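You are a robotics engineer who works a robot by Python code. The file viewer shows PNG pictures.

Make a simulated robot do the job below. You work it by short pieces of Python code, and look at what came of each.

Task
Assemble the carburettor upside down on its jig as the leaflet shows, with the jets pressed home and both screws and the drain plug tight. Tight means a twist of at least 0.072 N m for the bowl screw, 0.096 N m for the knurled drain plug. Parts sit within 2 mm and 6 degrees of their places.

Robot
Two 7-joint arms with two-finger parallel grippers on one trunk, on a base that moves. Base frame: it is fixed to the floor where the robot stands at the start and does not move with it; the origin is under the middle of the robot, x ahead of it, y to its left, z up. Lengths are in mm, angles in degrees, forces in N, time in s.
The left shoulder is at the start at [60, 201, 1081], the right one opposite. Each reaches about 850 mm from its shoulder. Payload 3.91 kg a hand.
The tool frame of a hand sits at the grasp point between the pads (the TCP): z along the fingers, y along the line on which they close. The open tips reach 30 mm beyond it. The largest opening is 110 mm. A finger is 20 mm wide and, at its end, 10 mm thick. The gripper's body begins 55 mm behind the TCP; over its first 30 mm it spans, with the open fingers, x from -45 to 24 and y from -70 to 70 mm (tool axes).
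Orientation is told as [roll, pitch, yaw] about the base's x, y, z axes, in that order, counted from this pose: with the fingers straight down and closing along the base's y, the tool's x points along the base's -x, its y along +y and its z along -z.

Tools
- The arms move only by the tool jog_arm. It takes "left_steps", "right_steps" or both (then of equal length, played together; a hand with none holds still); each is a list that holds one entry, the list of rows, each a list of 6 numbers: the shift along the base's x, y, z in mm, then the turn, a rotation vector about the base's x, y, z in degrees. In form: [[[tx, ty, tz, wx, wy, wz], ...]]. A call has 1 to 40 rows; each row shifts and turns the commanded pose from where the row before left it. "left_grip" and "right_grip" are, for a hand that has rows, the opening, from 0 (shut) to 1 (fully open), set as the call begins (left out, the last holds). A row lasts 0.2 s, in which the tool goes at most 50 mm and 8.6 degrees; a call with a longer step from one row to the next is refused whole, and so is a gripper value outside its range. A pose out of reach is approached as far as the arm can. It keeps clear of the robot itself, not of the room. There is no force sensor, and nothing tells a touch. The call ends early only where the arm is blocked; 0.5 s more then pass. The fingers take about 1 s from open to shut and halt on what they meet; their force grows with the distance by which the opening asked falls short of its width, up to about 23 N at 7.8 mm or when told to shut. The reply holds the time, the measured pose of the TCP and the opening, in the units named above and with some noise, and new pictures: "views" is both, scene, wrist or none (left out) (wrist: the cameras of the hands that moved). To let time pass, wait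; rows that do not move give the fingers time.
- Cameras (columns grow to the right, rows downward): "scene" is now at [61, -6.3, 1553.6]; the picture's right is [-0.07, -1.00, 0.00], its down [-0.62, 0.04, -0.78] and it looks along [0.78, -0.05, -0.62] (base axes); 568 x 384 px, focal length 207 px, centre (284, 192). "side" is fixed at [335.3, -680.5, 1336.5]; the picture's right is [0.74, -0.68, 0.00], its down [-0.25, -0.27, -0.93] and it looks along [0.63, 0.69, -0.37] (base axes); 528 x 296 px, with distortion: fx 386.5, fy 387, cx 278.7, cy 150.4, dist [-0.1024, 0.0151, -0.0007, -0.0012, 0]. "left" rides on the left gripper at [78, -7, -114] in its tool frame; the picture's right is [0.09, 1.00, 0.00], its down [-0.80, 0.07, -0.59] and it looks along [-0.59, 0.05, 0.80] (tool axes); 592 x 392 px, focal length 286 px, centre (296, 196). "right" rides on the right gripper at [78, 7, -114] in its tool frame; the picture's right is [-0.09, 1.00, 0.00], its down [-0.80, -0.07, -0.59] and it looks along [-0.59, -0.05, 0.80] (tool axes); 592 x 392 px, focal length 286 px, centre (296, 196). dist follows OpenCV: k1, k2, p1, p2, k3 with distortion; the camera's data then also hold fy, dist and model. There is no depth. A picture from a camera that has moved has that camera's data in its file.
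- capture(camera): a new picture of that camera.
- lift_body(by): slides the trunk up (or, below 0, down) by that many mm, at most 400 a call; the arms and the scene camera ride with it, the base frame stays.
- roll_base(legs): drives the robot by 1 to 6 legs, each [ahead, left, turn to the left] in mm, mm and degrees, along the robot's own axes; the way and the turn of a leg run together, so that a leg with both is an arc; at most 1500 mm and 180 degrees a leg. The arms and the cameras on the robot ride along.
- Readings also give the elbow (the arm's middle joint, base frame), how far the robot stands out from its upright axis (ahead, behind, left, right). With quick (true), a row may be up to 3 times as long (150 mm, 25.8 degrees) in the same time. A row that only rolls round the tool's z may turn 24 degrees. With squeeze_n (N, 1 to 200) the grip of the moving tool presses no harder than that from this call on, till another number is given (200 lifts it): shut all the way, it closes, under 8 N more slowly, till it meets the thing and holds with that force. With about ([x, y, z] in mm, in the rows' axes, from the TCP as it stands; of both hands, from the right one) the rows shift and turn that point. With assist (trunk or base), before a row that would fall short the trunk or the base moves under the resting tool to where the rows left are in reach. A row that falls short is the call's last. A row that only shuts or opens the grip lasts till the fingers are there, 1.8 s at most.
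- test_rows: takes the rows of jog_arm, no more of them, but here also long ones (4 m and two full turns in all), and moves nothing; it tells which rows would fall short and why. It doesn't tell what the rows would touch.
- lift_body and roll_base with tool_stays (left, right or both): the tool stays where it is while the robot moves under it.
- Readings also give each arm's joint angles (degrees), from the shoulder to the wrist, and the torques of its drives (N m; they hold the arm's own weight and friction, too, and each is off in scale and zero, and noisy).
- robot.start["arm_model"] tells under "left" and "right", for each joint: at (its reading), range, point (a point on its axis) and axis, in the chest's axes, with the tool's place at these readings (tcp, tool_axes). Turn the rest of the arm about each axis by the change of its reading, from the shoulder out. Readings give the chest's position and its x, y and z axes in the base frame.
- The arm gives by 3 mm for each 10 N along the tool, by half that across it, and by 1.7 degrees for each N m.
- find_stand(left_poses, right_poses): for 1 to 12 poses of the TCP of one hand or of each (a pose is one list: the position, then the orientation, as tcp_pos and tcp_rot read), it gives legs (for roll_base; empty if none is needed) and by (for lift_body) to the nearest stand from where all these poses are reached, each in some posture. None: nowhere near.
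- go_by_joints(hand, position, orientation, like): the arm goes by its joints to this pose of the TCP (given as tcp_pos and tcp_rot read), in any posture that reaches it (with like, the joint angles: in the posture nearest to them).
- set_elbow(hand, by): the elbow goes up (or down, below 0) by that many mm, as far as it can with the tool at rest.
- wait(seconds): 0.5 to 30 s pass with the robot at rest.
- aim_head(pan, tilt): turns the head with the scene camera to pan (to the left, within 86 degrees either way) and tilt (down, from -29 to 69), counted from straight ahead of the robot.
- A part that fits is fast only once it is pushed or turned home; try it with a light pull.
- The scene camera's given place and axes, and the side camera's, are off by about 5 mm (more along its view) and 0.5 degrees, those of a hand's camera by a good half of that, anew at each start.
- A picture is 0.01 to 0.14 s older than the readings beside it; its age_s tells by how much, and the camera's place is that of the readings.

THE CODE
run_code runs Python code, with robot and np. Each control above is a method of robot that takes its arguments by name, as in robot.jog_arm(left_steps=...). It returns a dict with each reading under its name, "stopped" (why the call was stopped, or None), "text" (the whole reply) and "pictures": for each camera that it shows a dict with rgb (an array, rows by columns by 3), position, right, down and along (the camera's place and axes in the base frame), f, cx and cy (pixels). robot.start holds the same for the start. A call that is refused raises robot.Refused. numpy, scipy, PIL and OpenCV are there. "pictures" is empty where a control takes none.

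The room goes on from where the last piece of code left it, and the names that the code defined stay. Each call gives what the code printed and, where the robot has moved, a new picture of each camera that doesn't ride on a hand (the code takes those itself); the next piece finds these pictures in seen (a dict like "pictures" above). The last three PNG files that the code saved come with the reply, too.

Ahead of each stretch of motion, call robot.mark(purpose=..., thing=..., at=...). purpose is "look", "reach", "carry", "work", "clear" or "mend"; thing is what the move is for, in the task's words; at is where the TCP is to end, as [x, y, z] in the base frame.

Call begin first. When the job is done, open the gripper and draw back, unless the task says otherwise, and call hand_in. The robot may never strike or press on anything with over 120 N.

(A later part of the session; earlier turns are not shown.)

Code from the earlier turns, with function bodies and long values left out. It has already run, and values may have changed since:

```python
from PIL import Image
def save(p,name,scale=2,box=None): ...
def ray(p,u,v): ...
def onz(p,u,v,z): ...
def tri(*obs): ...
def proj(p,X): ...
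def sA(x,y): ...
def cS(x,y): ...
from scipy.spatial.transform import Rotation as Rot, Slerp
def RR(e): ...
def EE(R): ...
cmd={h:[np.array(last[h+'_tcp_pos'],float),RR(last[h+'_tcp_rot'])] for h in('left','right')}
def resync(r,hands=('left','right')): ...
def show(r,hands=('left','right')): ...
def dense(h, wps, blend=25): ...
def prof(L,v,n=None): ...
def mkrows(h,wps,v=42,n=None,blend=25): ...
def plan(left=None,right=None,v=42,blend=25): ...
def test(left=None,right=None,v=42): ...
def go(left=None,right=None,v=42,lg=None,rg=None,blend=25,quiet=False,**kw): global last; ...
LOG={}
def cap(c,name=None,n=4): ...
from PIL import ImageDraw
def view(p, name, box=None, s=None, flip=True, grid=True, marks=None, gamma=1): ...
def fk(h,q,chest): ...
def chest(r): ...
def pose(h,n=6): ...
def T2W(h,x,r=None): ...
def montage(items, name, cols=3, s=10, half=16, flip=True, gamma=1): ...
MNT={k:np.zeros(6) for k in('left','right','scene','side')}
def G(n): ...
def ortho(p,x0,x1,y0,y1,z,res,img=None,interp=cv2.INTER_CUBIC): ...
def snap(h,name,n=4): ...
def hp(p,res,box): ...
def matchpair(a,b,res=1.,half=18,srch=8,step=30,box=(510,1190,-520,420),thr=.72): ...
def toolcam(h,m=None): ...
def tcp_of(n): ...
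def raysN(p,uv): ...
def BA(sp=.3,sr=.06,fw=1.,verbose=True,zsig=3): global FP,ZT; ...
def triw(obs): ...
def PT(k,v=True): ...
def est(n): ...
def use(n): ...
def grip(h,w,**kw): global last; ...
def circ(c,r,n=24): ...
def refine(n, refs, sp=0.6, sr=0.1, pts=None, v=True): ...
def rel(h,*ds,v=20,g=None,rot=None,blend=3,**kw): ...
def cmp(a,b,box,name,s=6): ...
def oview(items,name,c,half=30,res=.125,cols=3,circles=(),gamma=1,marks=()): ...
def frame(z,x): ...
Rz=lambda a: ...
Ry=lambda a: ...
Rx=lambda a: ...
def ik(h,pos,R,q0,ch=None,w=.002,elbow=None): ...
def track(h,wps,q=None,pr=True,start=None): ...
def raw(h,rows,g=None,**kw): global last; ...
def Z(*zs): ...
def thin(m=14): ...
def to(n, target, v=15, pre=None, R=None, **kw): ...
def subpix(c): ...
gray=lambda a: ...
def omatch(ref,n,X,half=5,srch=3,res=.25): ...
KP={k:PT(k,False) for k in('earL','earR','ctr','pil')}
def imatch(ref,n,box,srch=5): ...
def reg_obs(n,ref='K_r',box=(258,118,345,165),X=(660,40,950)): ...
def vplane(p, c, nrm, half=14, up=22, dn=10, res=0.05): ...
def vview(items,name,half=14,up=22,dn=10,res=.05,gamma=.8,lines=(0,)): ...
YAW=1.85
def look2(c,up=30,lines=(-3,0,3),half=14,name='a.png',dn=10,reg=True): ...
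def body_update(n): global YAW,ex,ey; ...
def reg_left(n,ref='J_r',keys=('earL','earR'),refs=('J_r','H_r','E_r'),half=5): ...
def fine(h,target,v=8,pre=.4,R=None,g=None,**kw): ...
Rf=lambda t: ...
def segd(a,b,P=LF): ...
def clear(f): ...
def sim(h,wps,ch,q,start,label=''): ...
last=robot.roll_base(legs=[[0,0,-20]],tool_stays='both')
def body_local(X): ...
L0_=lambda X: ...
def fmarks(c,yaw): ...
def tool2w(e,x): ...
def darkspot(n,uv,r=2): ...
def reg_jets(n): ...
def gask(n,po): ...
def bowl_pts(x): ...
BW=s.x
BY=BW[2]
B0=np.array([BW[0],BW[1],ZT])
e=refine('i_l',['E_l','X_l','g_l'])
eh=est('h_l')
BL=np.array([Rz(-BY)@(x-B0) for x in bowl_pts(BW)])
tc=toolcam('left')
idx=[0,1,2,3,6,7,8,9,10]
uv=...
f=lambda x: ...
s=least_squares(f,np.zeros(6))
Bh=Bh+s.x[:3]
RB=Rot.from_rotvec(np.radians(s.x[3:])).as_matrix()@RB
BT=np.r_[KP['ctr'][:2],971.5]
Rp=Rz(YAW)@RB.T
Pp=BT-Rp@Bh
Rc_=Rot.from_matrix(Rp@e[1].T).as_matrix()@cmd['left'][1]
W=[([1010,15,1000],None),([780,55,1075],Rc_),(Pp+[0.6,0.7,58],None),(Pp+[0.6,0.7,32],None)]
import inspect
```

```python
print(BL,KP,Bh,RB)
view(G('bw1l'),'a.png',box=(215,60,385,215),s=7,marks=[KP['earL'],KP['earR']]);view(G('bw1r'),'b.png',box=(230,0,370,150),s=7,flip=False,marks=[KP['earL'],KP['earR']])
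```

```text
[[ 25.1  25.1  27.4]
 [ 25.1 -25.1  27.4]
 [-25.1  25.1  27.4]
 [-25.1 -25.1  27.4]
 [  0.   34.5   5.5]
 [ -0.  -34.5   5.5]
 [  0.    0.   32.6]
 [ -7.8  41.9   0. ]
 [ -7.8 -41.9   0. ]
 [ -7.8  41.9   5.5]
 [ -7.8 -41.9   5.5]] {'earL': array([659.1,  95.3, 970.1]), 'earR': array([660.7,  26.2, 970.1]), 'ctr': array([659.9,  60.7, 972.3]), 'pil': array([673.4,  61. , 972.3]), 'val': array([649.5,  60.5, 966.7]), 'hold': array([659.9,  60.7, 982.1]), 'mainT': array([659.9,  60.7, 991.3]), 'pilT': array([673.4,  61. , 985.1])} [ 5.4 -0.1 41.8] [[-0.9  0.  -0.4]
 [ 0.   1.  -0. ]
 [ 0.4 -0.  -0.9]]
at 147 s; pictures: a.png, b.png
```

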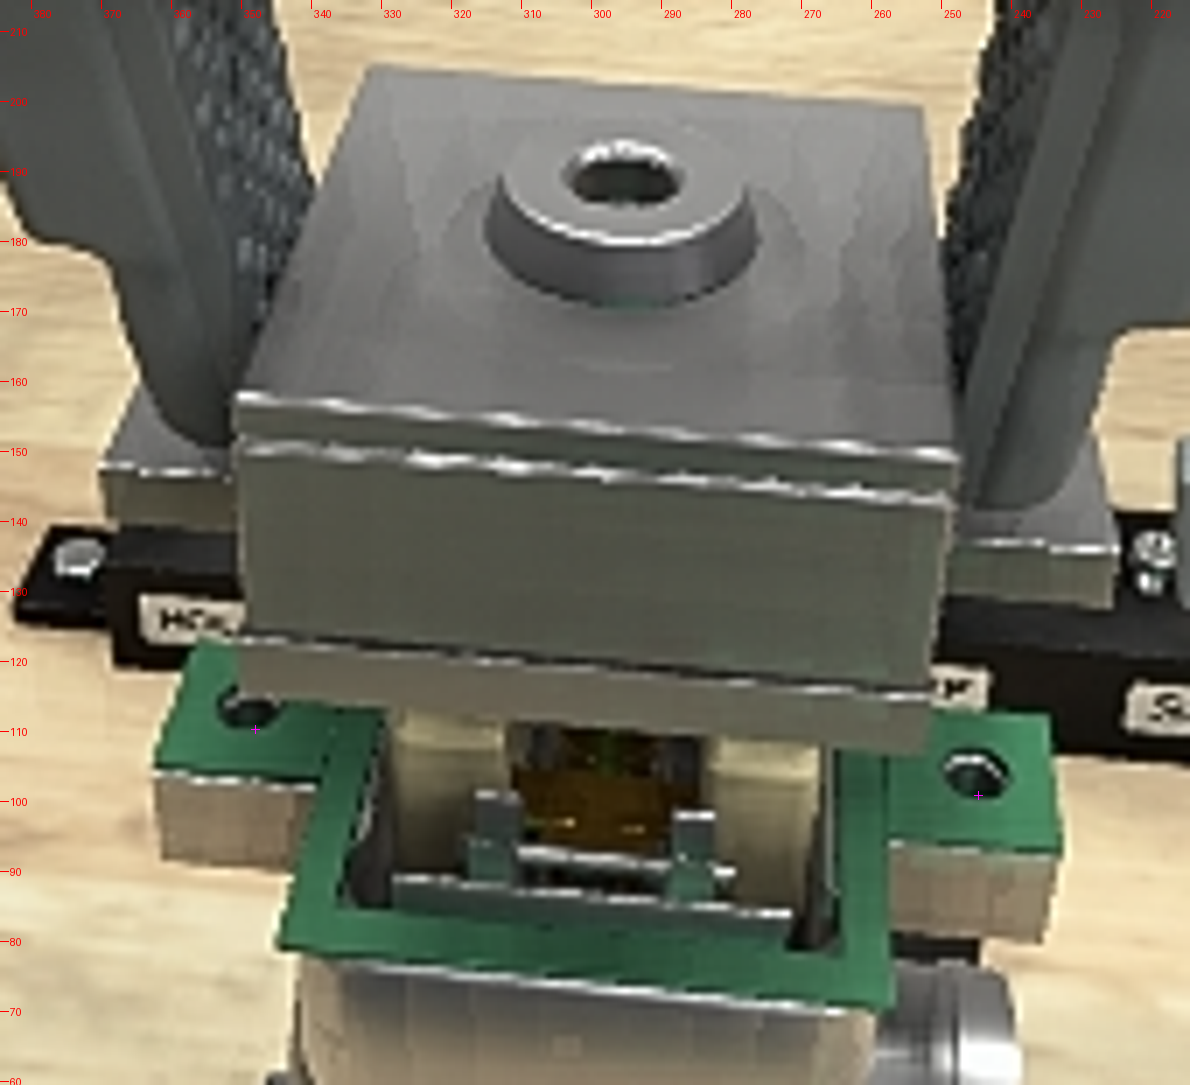

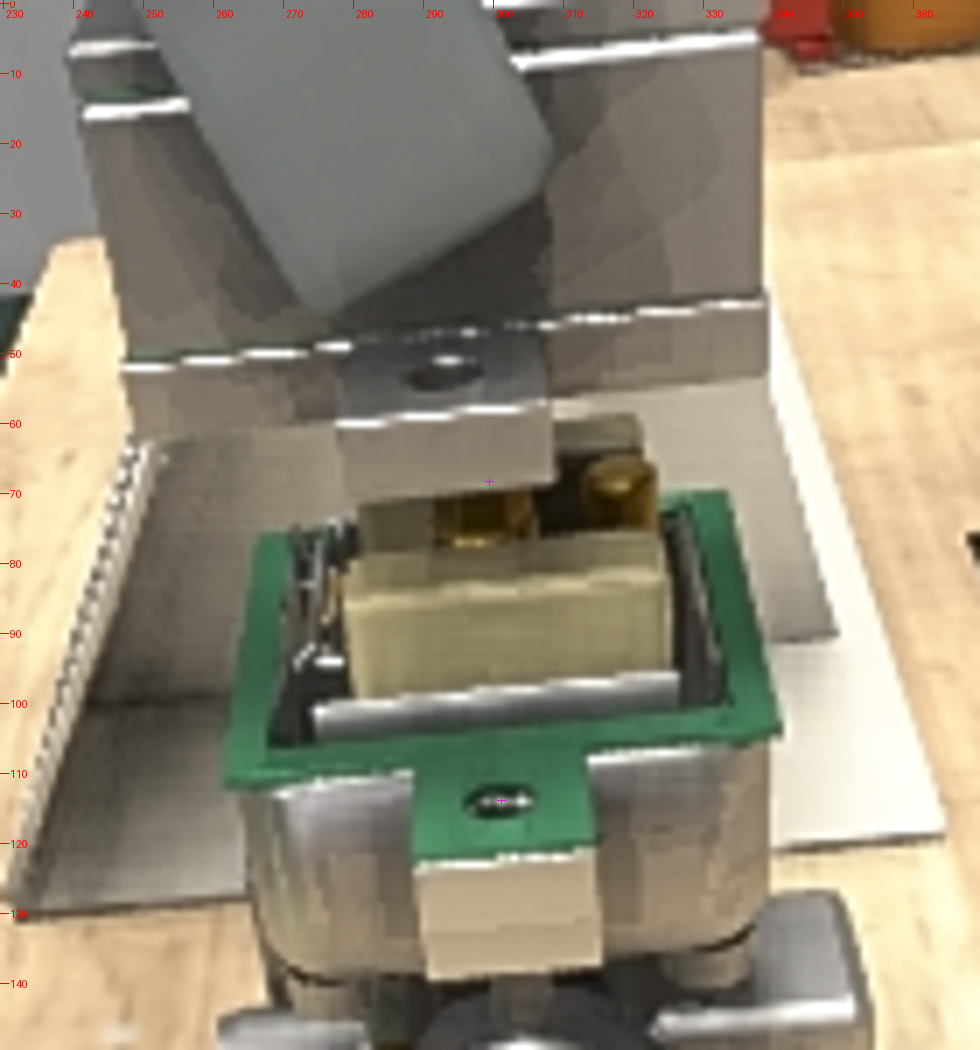

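```python
def UVl(x,y,box,s): return np.array([box[0]+((box[2]-box[0])*s-x)/s-.5,box[1]+((box[3]-box[1])*s-y)/s-.5])
def UVr(x,y,box,s): return np.array([box[0]+x/s-.5,box[1]+y/s-.5])
bl_=(215,60,385,215);br_=(230,0,370,150)
# symbolic local points: (sx,kindx,sy,kindy,z)
def fitbowl(obs,nl,nr,x0,free_dims=True):
    def model(x):
        hw,ew,el,zt,ze,gh,gw,gl=x[18:26]
        P={}
        for sx,a in((1,'f'),(-1,'n')):
            for sy,b in((1,'L'),(-1,'R')):
                P['g'+a+b]=('g',[sx*gh,sy*gh,0]);P['ge'+a+b]=('g',[sx*gw,sy*gl,0])
                P['b'+a+b]=('b',[sx*hw,sy*hw,0]);P['t'+a+b]=('b',[sx*hw,sy*hw,zt]);P['et'+a+b]=('b',[sx*ew,sy*el,ze]);P['eb'+a+b]=('b',[sx*ew,sy*el,0])
        for sy,b in((1,'L'),(-1,'R')): P['gh'+b]=('g',[0,sy*34.55,0]);P['bh'+b]=('b',[0,sy*34.55,ze])
        P['boss']=('b',[0,0,x[26]])
        Rb=Rot.from_rotvec(np.radians(x[3:6])).as_matrix()@Rz(YAW)
        return {k:(BT+Rz(YAW)@v if t=='g' else BT+x[:3]+Rb@v) for k,(t,v) in P.items()}
    d0=np.array([25.1,7.8,41.9,27.4,5.5,26,7.8,41.9,32.6])
    def f(x):
        M=model(x);cs={nl:corrected(LOG[nl],MNT['left'],x[6:12]),nr:corrected(LOG[nr],MNT['right'],x[12:18])}
        r=[(projN(cs[n],M[k])-uv)/.25 for n,k,uv in obs]
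        return np.r_[np.ravel(r),x[6:18]/([1]*3+[.15]*3+[1]*3+[.15]*3),(x[18:]-d0)/[.2,.3,.3,.3,.5,1,.5,.5,.3]]
    s=least_squares(f,np.r_[x0,np.zeros(15),d0],loss='soft_l1');x=s.x
    print('off',np.round(x[:3],2).tolist(),'rot',np.round(x[3:6],2).tolist(),'\ncam',np.round(x[6:18],2).tolist(),'\ndims',np.round(x[18:],2).tolist())
    r=s.fun[:2*len(obs)].reshape(-1,2)*.25
    print([(k,np.round(e,1).tolist()) for (n,k,_),e in zip(obs,r)])
    C=np.linalg.inv(s.jac.T@s.jac);print('sd',np.round(np.sqrt(np.diag(C))[:6],2).tolist())
    return x
ol={'ghR':(976,774),'ghL':(248,708),'gnL':(276,944),'gnR':(896,1005),'genL':(153,768),'genR':(1063,850),'gefR':(1050,714),'gefL':(198,641),'bnL':(239,697),'bnR':(927,752),'tnL':(235,396),'tnR':(960,456),'tfL':(367,64),'tfR':(924,107),'boss':(623,176),'etnL':(99,466),'etnR':(1119,547),'ebnL':(106,524),'ebnR':(1113,607)}
orr={'ghR':(501,802),'gnR':(223,778),'gfR':(781,734),'gnL':(257,533),'gfL':(729,490),'genR':(414,861),'gefR':(594,848),'bhR':(441,374),'etnR':(335,424),'etfR':(551,403),'ebnR':(343,505),'ebfR':(555,481),'bnR':(133,446),'bfR':(769,376)}
obs=[('bw1l',k,UVl(*v,bl_,7)) for k,v in ol.items()]+[('bw1r',k,UVr(*v,br_,7)) for k,v in orr.items()]
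xb=fitbowl(obs,'bw1l','bw1r',[0,0,31])
test(left=[(cmd['left'][0]+[.8,.3,-36],None)])
```

```text
off [-1.79, 0.92, 30.41] rot [0.02, 0.67, 0.36] 
cam [-0.52, -0.64, -1.24, 0.05, -0.08, -0.0, 0.19, 3.07, 0.57, -0.13, 0.01, 0.08] 
dims [25.61, 7.95, 41.87, 27.62, 5.98, 25.87, 7.95, 41.88, 32.72]
[('ghR', [-0.1, 0.0]), ('ghL', [-0.4, -0.0]), ('gnL', [-0.2, -0.1]), ('gnR', [0.4, 0.1]), ('genL', [0.2, 0.5]), ('genR', [-0.2, 0.1]), ('gefR', [0.5, -0.5]), ('gefL', [0.1, -0.2]), ('bnL', [-0.9, 0.6]), ('bnR', [0.6, 0.2]), ('tnL', [1.5, -0.3]), ('tnR', [-1.1, -0.1]), ('tfL', [0.3, -0.0]), ('tfR', [-0.3, 0.4]), ('boss', [-0.2, -0.1]), ('etnL', [-0.0, -0.2]), ('etnR', [-0.4, -0.4]), ('ebnL', [0.1, 0.1]), ('ebnR', [0.5, 0.1]), ('ghR', [0.1, 0.7]), ('gnR', [-0.4, 0.6]), ('gfR', [0.5, -0.6]), ('gnL', [-0.0, 0.6]), ('gfL', [-0.1, -0.0]), ('genR', [-0.4, -0.1]), ('gefR', [0.2, -0.6]), ('bhR', [0.1, 0.1]), ('etnR', [-0.1, -0.2]), ('etfR', [-0.1, -0.1]), ('ebnR', [0.2, -0.1]), ('ebfR', [-0.0, 0.5]), ('bnR', [0.4, -1.0]), ('bfR', [-0.5, 0.5])]
sd [0.24, 0.15, 0.25, 0.29, 0.29, 0.32]
every row is in reach
at 147 s; pictures: scene, side
```

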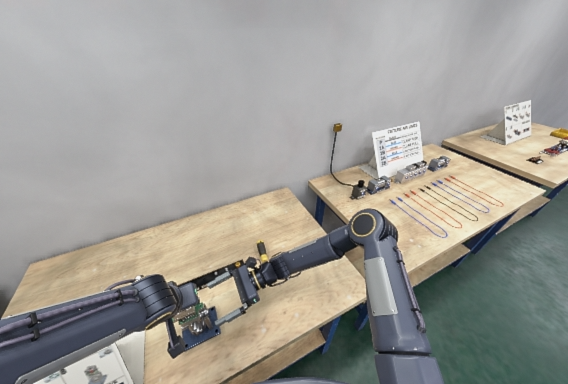

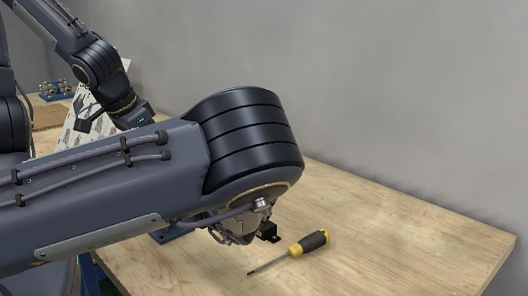

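```python
r=rel('left',[.8,-1.1,-10],[0,0,-14],v=12,rot=[0,-.4,-.3])
snap('left','bw2l');snap('right','bw2r')
bl2=(215,70,385,215);br2=(230,20,370,160)
view(G('bw2l'),'a.png',box=bl2,s=7);view(G('bw2r'),'b.png',box=br2,s=7,flip=False)
```

```text
left [ 650.1   58.7 1018.8] [  0.1 -24.3   1. ] w 50.8 q [-60.6  10.1 -61.4 143.3 -69.   20.2  82.3] elb [426.2, 162.1, 1467.6]
t 148.1 stopped None chest [253.7, -60.5, 1136.6] base [244.9, -59.9, -20.3]
 err [ 0.8 -1.4 -1.1]
at 148 s; pictures: scene, side, a.png, b.png
```

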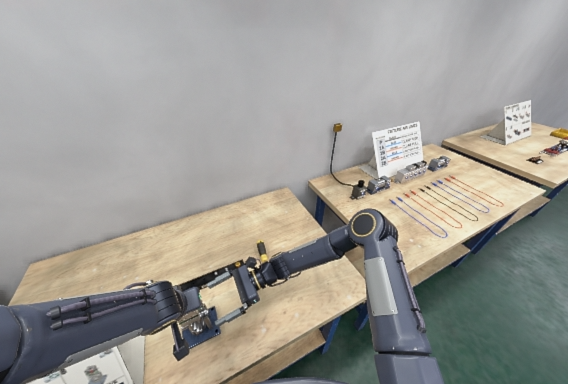

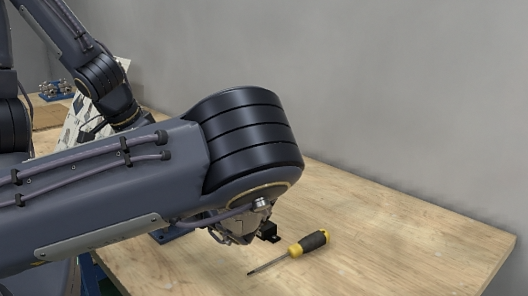

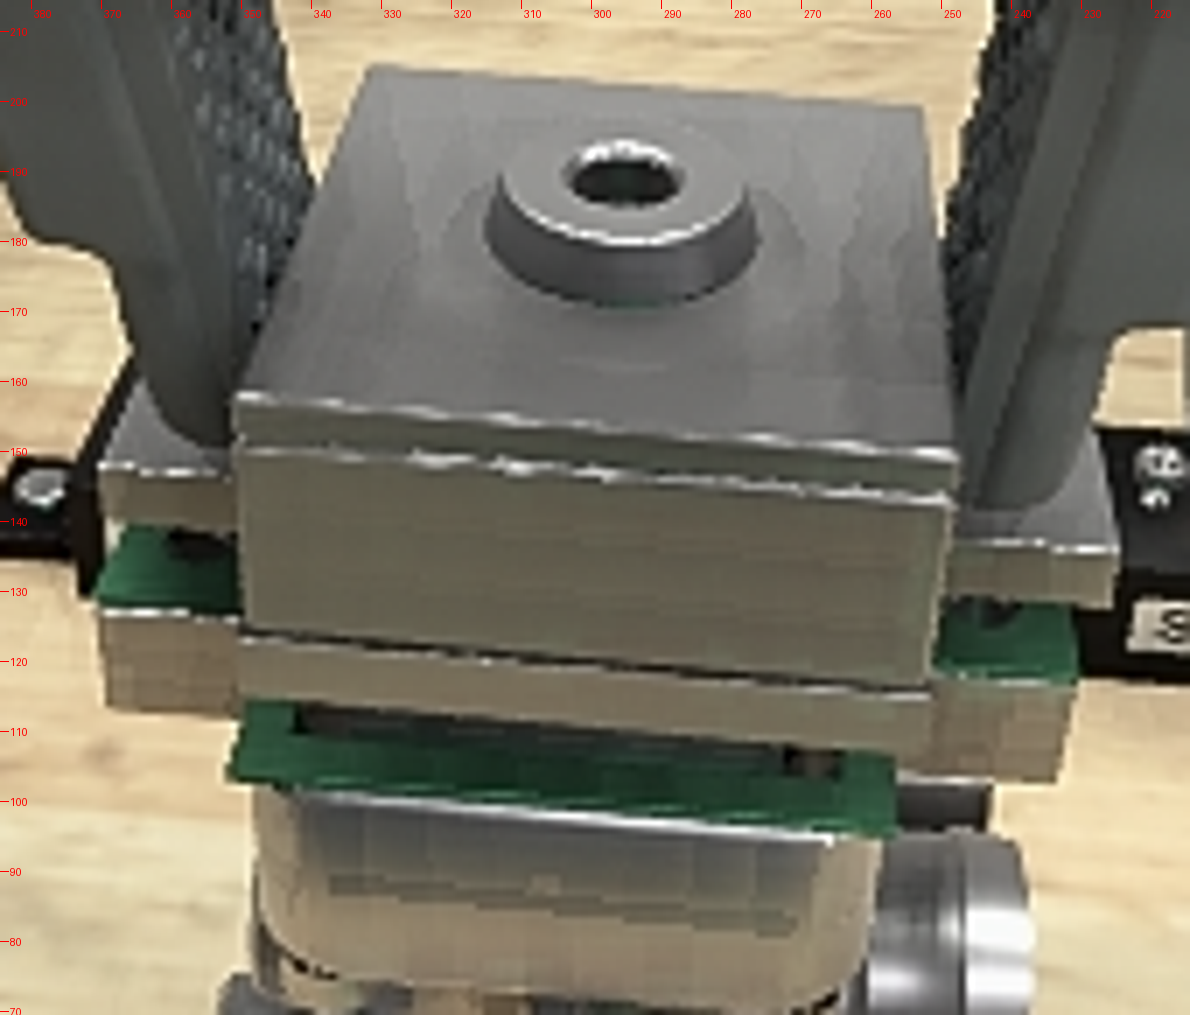

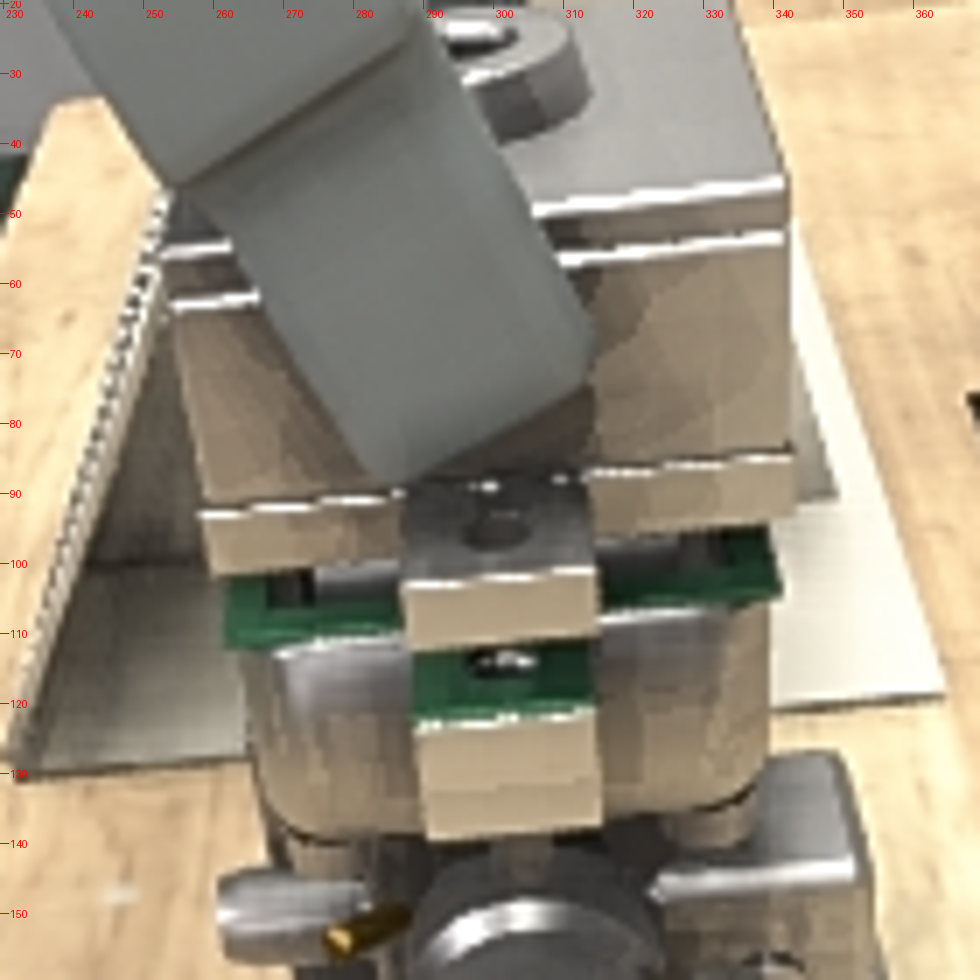

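```python
ol2={'gnL':(227,773),'gnR':(897,835),'genL':(97,601),'genR':(1079,678)}
obs2=[('bw2l',k,UVl(*v,bl2,7)) for k,v in ol2.items()]+[('bw2l',k,UVl(*v,bl_,7)) for k,v in ol.items() if k[0]!='g']
orr2={'ghR':(501,662),'gnR':(223,641),'gfR':(782,594),'genR':(414,721),'gefR':(594,708),'bhR':(497,532),'etnR':(404,584),'etfR':(597,570),'ebnR':(410,650),'ebfR':(598,635),'bnR':(212,576),'bfR':(795,520)}
obs2+=[('bw2r',k,UVr(*v,br2,7)) for k,v in orr2.items()]
xb=fitbowl(obs2,'bw2l','bw2r',[0,0,7])
```

```text
off [0.74, -1.38, 7.67] rot [0.21, 0.52, -0.03] 
cam [0.02, -0.17, 0.09, 0.03, -0.08, 0.03, -0.05, 2.4, 0.6, 0.03, -0.03, 0.02] 
dims [25.72, 7.8, 41.92, 27.64, 6.0, 25.84, 7.79, 41.85, 32.76]
[('gnL', [-0.1, -0.4]), ('gnR', [0.1, 0.4]), ('genL', [0.1, 0.2]), ('genR', [0.0, -0.1]), ('bnL', [-0.7, 0.5]), ('bnR', [0.5, 0.0]), ('tnL', [1.6, -0.2]), ('tnR', [-1.3, 0.0]), ('tfL', [0.4, -0.3]), ('tfR', [-0.3, 0.2]), ('boss', [-0.2, -0.1]), ('etnL', [-0.0, -0.1]), ('etnR', [-0.3, -0.3]), ('ebnL', [0.1, 0.1]), ('ebnR', [0.5, 0.1]), ('ghR', [0.1, 0.9]), ('gnR', [-0.2, 0.4]), ('gfR', [0.1, -0.2]), ('genR', [-0.0, 0.0]), ('gefR', [-0.1, -0.4]), ('bhR', [0.1, 0.0]), ('etnR', [-0.1, 0.0]), ('etfR', [-0.2, -0.3]), ('ebnR', [0.2, 0.1]), ('ebfR', [0.1, 0.0]), ('bnR', [0.3, -0.6]), ('bfR', [-0.3, 0.3])]
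sd [0.22, 0.12, 0.2, 0.27, 0.27, 0.3]
at 148 s; pictures: none, as the robot has not moved
```

```python
r=rel('left',[-.5,1.3,-1.2],[0,0,-2],v=4,rot=[0,-.2,0])
snap('left','bw3l');snap('right','bw3r')
view(G('bw3l'),'a.png',box=bl2,s=7);view(G('bw3r'),'b.png',box=br2,s=7,flip=False)
```

```text
left [ 648.8   59.9 1015.7] [ -0.1 -24.8   1.2] w 50.8 q [-60.7  11.5 -62.8 144.  -72.3  17.9  85.4] elb [426.9, 153.4, 1467.6]
t 149.2 stopped None chest [253.7, -60.4, 1136.6] base [244.9, -59.9, -20.3]
 err [ 0.  -1.5 -1. ]
at 149 s; pictures: scene, side, a.png, b.png
```

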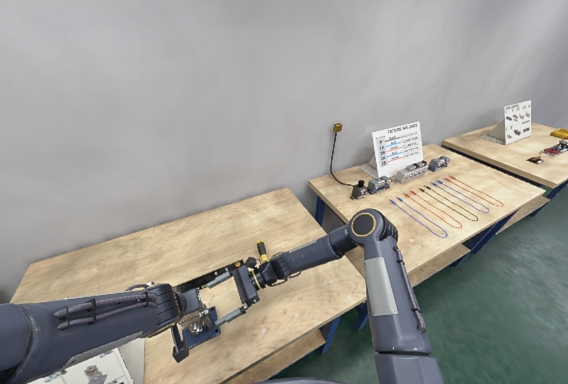

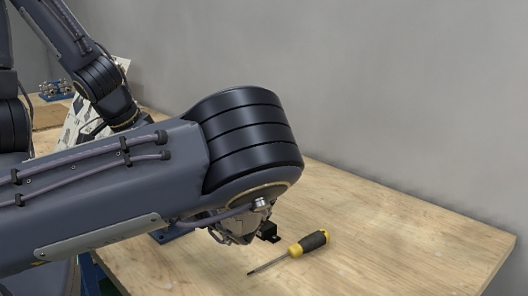

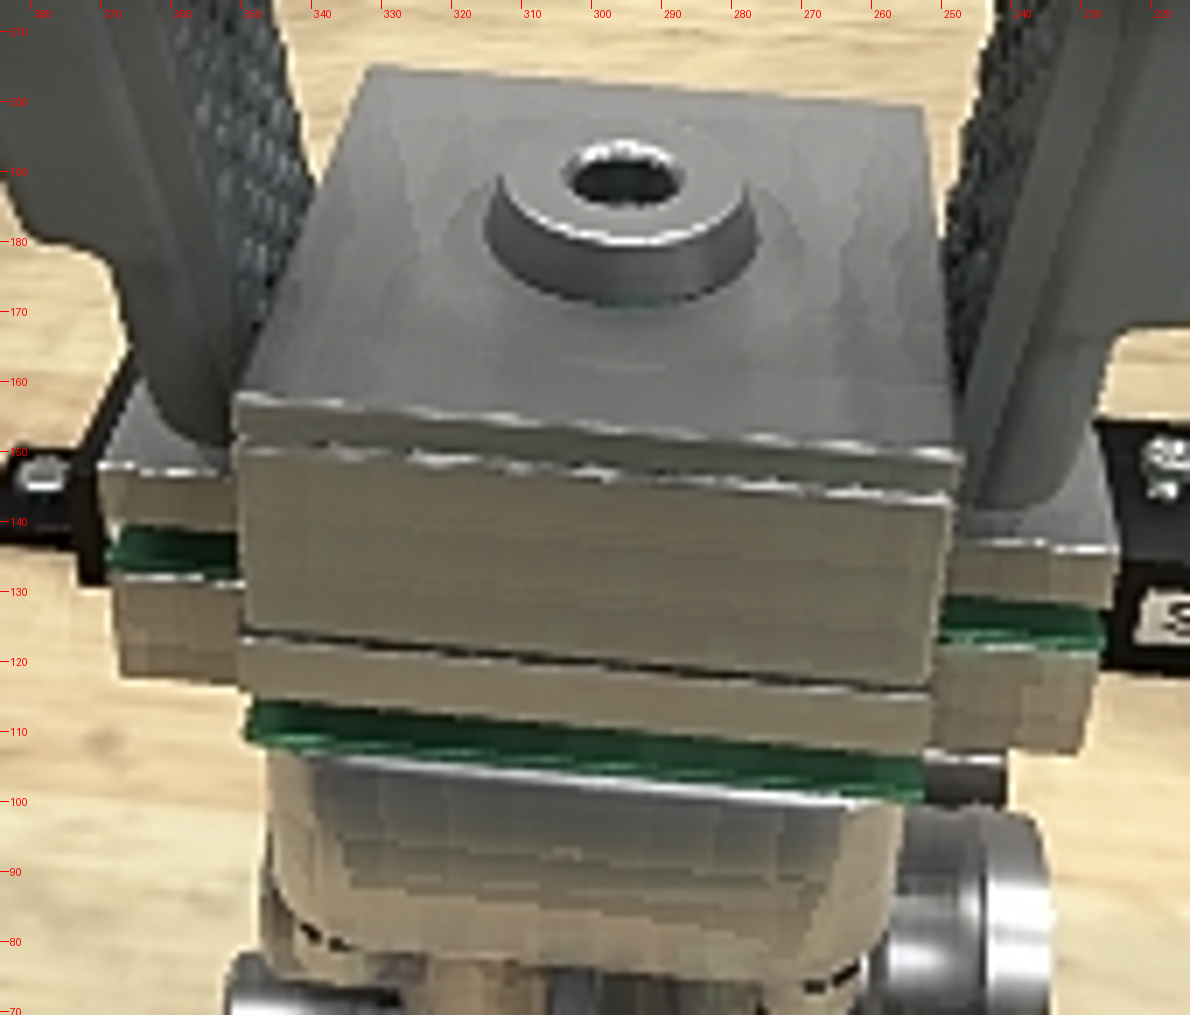

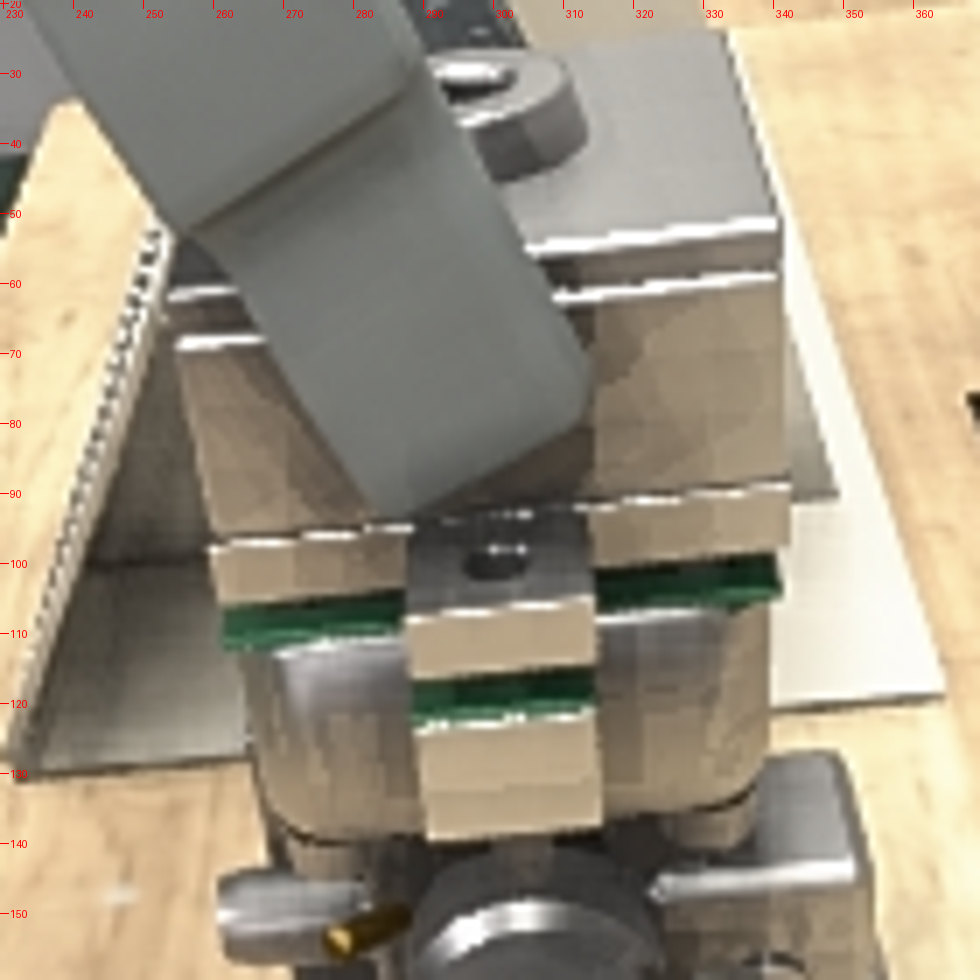

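```python
r=rel('left',[-.15,-.15,-2],[0,0,-3.8],v=4)
snap('left','bw4l');snap('right','bw4r')
view(G('bw4l'),'a.png',box=bl2,s=7);view(G('bw4r'),'b.png',box=br2,s=7,flip=False)
print(last['left_joint torques'])
```

```text
left [ 648.9   60.6 1013. ] [ -0.1 -24.7   1.1] w 50.8 q [-61.2  14.3 -64.6 144.2 -73.   14.7  86.5] elb [428.5, 138.5, 1471.9]
t 149.9 stopped None chest [251.7, -59.9, 1138.8] base [244.9, -59.9, -20.3]
 err [ 0.3 -0.6  2.1]
[-1.34, -0.34, 0.03, -1.44, 0.04, -0.16, 0.15]
at 150 s; pictures: scene, side, a.png, b.png
```

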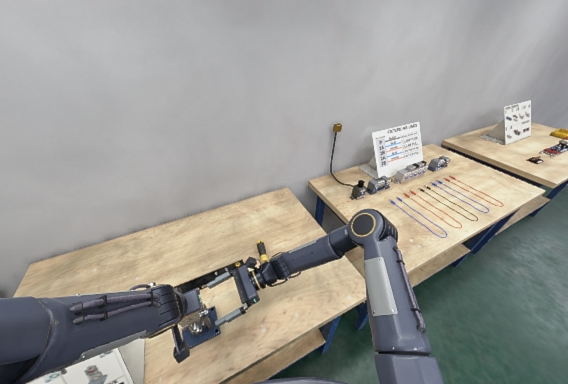

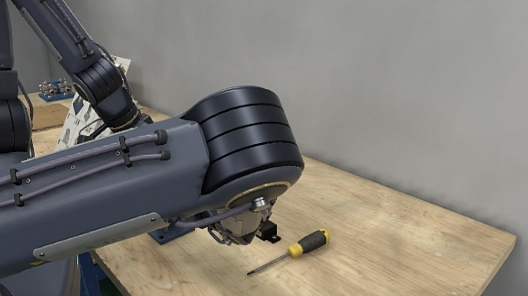

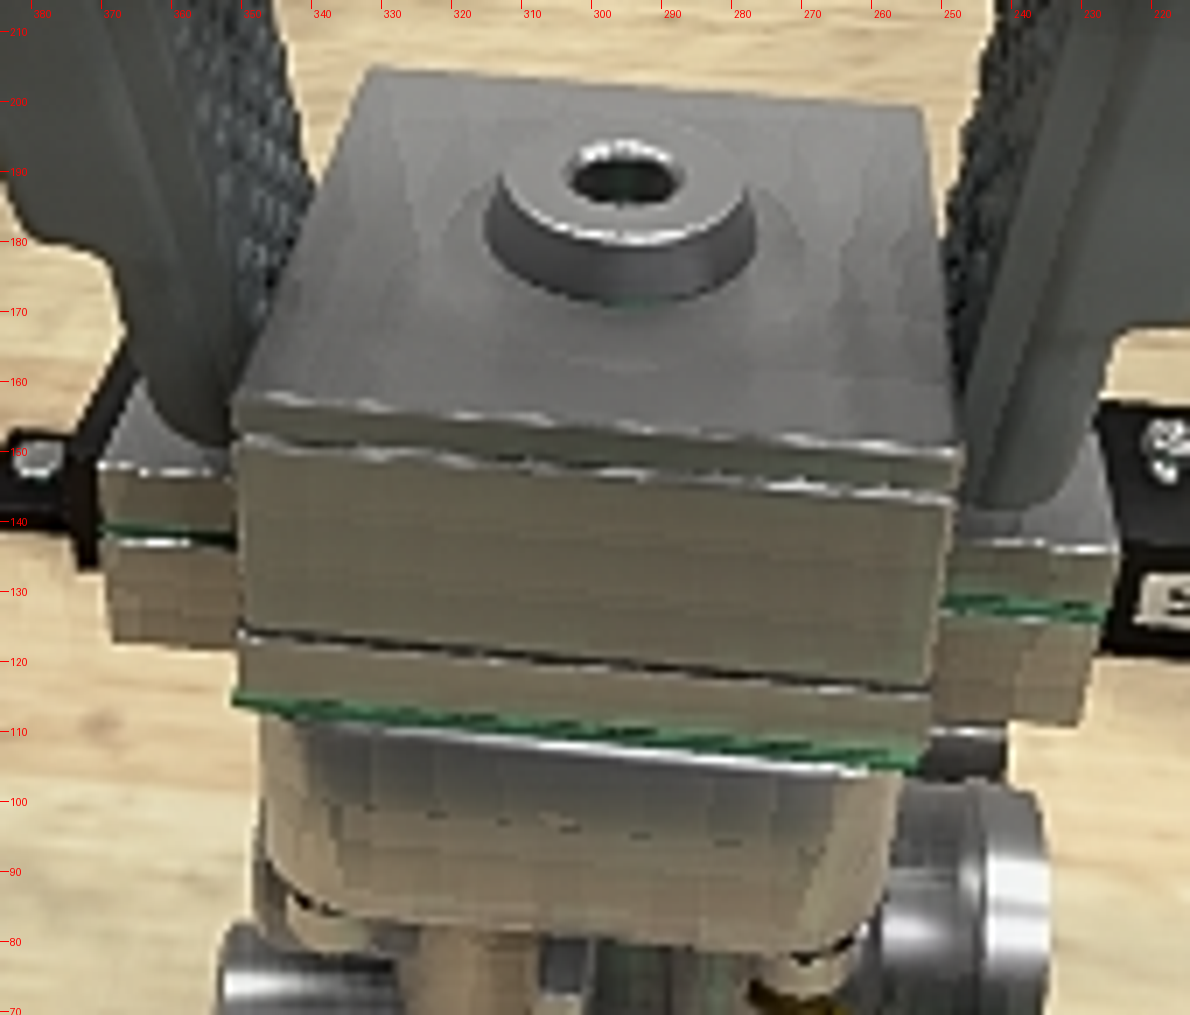

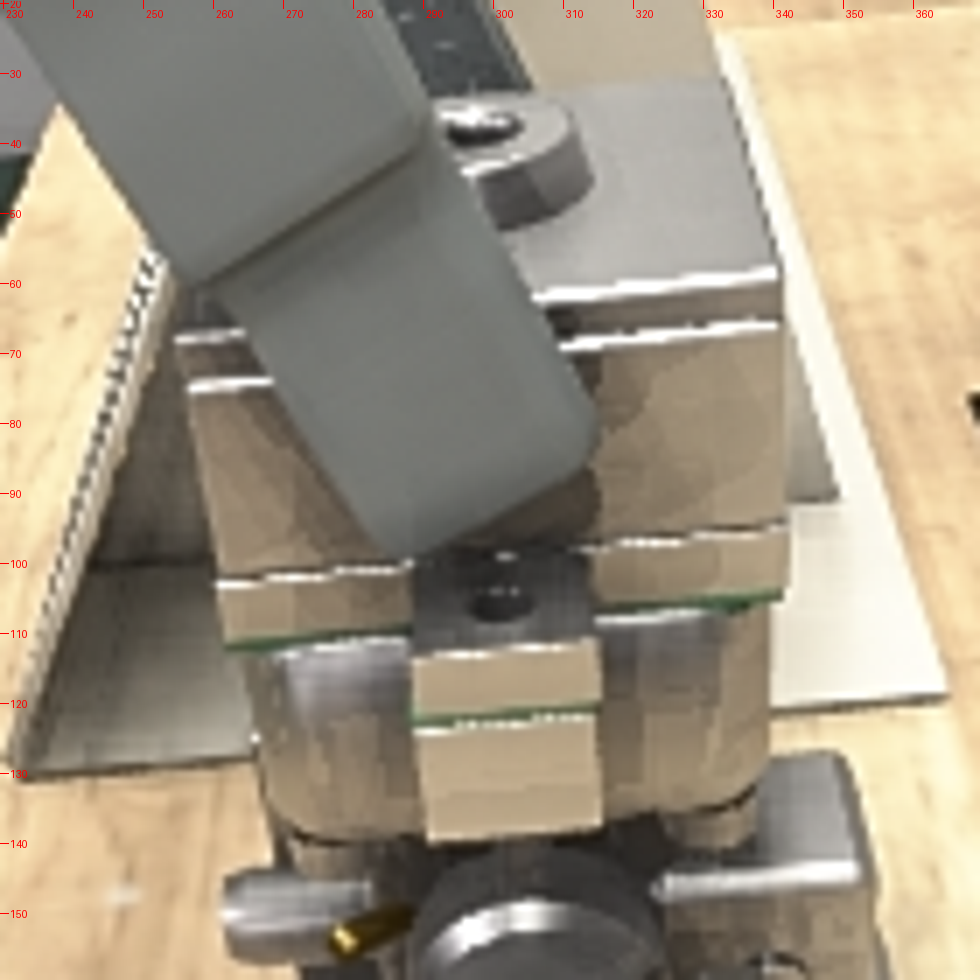

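```python
print(list(LOG.keys()))
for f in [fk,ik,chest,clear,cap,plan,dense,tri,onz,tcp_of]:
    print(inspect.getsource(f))
f=fk('left',last['left_joint angles'],chest(last));print(f)
f=fk('right',last['right_joint angles'],chest(last));print(f)
print(robot.start['arm_model']['right'])
for n in LOG:
    try:
        p=G(n);uv=[proj(p,X) for X in([690,-207,847],[890,-205,854])]
        if all(0<u<592 and 0<v<392 for u,v in uv) and (np.array([790,-205,850])-p['position'])@p['along']>0: print(n,np.round(uv).tolist(),np.round(p['position']))
    except Exception as e: pass
```

```text
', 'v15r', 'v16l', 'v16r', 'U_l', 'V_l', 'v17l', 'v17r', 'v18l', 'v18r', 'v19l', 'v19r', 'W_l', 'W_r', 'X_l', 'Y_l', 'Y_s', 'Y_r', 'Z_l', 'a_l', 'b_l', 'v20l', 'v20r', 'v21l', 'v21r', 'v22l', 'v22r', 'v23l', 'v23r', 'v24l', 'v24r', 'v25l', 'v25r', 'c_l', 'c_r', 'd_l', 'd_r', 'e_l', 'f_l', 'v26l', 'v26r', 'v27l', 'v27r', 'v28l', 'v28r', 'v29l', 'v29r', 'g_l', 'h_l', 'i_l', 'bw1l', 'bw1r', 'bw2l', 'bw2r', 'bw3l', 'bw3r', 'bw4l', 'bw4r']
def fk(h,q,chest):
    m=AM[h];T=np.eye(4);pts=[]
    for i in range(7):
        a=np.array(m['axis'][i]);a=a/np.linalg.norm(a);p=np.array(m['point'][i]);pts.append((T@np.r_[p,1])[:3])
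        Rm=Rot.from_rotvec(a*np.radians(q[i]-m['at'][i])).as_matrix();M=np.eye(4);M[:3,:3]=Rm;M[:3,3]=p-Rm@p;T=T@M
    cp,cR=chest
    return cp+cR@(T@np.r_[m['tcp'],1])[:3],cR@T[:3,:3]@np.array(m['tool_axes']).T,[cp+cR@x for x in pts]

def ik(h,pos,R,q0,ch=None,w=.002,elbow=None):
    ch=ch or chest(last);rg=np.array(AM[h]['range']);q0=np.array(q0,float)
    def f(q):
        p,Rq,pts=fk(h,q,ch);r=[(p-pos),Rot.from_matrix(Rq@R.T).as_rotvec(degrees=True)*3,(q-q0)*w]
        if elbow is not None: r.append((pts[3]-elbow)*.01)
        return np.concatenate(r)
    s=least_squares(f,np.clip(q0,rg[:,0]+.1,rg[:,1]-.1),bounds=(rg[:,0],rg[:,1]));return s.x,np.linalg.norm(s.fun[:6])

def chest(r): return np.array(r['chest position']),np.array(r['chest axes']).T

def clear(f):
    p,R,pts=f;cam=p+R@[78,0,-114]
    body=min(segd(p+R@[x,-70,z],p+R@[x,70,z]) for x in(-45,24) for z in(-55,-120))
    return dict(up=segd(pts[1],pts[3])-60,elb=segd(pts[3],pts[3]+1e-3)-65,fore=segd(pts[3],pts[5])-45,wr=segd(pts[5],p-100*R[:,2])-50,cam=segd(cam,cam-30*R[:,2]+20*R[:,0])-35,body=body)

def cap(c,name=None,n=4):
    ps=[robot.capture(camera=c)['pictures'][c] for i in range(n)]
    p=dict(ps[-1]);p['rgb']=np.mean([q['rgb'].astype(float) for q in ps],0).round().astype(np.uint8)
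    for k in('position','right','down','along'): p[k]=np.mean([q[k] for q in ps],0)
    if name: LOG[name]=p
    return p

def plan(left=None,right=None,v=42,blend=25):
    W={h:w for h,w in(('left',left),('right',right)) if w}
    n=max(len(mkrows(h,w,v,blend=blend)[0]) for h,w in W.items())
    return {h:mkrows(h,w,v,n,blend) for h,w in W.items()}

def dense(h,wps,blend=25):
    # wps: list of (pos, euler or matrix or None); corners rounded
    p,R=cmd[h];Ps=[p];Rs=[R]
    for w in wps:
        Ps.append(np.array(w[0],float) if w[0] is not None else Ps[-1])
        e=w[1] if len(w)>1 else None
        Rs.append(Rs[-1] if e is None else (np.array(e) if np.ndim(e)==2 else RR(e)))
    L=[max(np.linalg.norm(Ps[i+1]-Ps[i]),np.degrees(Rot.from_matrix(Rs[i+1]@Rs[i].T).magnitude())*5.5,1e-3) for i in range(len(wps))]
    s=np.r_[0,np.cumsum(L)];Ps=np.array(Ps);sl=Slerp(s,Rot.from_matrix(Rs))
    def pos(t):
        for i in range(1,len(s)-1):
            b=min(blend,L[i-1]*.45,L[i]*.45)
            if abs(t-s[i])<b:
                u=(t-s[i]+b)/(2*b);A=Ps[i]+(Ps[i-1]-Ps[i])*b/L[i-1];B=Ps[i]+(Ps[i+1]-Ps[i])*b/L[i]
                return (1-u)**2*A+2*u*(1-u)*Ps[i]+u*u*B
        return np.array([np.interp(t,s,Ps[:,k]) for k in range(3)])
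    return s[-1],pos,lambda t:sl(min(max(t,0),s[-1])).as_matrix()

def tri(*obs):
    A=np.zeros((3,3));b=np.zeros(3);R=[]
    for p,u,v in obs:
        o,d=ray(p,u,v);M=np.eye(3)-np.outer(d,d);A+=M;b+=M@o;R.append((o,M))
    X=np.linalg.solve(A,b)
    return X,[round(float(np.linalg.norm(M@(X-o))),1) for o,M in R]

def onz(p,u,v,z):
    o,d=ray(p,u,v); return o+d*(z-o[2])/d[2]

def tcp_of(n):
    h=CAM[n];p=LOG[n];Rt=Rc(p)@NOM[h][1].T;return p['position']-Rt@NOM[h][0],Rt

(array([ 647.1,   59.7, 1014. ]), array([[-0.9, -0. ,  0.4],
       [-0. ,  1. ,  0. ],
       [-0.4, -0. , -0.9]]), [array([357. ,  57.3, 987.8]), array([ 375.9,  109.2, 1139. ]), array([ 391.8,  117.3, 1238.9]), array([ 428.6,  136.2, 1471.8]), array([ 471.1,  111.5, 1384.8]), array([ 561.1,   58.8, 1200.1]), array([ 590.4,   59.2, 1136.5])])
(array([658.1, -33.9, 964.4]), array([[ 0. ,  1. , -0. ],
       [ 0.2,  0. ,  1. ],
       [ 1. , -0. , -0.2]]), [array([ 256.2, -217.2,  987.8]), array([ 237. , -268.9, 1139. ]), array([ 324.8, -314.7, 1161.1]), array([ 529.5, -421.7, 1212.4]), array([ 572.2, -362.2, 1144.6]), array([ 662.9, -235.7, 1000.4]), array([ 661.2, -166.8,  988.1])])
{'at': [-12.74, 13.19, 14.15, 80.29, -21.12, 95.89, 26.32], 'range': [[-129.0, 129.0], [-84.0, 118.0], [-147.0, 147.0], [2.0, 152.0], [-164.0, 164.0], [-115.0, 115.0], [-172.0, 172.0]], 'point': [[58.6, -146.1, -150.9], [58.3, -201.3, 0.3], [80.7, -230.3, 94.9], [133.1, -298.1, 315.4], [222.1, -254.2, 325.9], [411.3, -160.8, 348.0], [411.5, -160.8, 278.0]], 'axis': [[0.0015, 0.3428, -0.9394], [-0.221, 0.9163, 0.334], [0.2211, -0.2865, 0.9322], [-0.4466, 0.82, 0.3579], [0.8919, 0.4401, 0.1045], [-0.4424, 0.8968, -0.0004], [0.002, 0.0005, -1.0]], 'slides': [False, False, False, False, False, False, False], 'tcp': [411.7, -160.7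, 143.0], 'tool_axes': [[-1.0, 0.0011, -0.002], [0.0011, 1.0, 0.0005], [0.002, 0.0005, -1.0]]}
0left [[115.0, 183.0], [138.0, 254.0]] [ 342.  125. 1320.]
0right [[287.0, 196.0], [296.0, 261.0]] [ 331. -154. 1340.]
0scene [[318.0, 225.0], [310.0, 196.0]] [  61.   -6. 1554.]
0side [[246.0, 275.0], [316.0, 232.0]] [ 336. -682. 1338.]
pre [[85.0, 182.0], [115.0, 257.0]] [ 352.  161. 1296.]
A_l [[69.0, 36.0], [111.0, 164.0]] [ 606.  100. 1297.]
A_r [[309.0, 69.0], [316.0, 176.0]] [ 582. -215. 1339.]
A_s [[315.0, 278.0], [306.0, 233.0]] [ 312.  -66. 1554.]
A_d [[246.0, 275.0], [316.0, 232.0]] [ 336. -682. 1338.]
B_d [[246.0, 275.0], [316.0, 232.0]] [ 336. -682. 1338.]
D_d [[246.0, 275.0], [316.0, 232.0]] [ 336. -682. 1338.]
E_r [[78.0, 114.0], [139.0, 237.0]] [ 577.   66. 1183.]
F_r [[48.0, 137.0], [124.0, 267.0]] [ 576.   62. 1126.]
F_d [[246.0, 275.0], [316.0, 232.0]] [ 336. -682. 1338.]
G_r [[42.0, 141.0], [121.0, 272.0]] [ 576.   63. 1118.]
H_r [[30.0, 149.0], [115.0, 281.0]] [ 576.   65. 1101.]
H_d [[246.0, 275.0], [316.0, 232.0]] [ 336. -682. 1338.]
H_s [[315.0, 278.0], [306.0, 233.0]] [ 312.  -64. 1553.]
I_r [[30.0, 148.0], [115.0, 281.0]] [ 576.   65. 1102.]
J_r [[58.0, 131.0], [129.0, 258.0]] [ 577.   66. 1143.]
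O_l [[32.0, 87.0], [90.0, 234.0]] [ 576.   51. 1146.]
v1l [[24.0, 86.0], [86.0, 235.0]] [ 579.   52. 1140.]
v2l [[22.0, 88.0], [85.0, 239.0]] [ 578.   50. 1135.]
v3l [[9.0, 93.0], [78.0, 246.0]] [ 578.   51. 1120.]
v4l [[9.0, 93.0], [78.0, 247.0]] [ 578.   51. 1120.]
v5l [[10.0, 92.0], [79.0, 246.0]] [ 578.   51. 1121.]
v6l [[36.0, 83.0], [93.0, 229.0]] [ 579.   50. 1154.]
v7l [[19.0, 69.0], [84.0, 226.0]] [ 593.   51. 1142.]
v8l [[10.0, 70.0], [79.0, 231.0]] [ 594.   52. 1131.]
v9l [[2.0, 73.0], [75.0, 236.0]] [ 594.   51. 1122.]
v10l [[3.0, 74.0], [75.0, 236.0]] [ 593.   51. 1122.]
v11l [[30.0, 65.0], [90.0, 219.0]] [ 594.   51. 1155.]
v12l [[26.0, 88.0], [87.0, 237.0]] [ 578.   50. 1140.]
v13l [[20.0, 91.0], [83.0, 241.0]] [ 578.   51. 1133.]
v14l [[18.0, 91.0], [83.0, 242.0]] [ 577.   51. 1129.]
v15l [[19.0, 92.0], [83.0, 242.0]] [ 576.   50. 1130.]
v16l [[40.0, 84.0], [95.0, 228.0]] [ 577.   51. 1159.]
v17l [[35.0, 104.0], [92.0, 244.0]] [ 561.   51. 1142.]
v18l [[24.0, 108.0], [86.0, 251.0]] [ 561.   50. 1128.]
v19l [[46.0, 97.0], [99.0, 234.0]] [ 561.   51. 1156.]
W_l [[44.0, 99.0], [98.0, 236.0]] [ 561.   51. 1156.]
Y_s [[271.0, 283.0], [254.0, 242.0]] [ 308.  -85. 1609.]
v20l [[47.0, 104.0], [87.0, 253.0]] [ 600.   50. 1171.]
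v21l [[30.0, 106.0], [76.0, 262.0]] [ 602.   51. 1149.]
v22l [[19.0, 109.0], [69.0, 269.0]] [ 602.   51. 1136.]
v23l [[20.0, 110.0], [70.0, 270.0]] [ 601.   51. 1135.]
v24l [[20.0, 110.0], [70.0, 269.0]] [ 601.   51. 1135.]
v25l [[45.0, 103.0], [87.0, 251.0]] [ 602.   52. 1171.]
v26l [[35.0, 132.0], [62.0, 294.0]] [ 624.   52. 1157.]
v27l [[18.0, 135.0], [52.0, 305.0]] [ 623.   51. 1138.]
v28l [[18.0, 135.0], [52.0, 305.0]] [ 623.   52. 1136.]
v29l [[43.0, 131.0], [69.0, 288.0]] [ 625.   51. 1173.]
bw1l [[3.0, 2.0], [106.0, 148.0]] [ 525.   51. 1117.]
at 150 s; pictures: none, as the robot has not moved
```

```python
tiles=[]
for n in ['A_r','J_r','H_r','v28l','v22l','E_r']:
    im,X=ortho(G(n),670,910,-240,-170,852,.25);im=Image.fromarray(im);d=ImageDraw.Draw(im)
    for t in range(680,910,10): y=(910-t)/.25;d.line([0,y,6,y],fill='red');d.text((8,y-5),str(t),fill='red')
    for t in range(-230,-170,10): x=(-170-t)/.25;d.line([x,0,x,6],fill='red');d.text((x,8),str(t),fill='red')
    tiles.append(np.array(im))
Image.fromarray(np.hstack(tiles)).save('a.png')
view(G('bw4r'),'b.png',box=(495,235,592,350),s=9,flip=False)
r=robot.capture(camera='left');print(r.keys())
```

```text
dict_keys(['stopped', 'text', 'taken', 'pictures'])
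at 150 s; pictures: a.png, b.png
```

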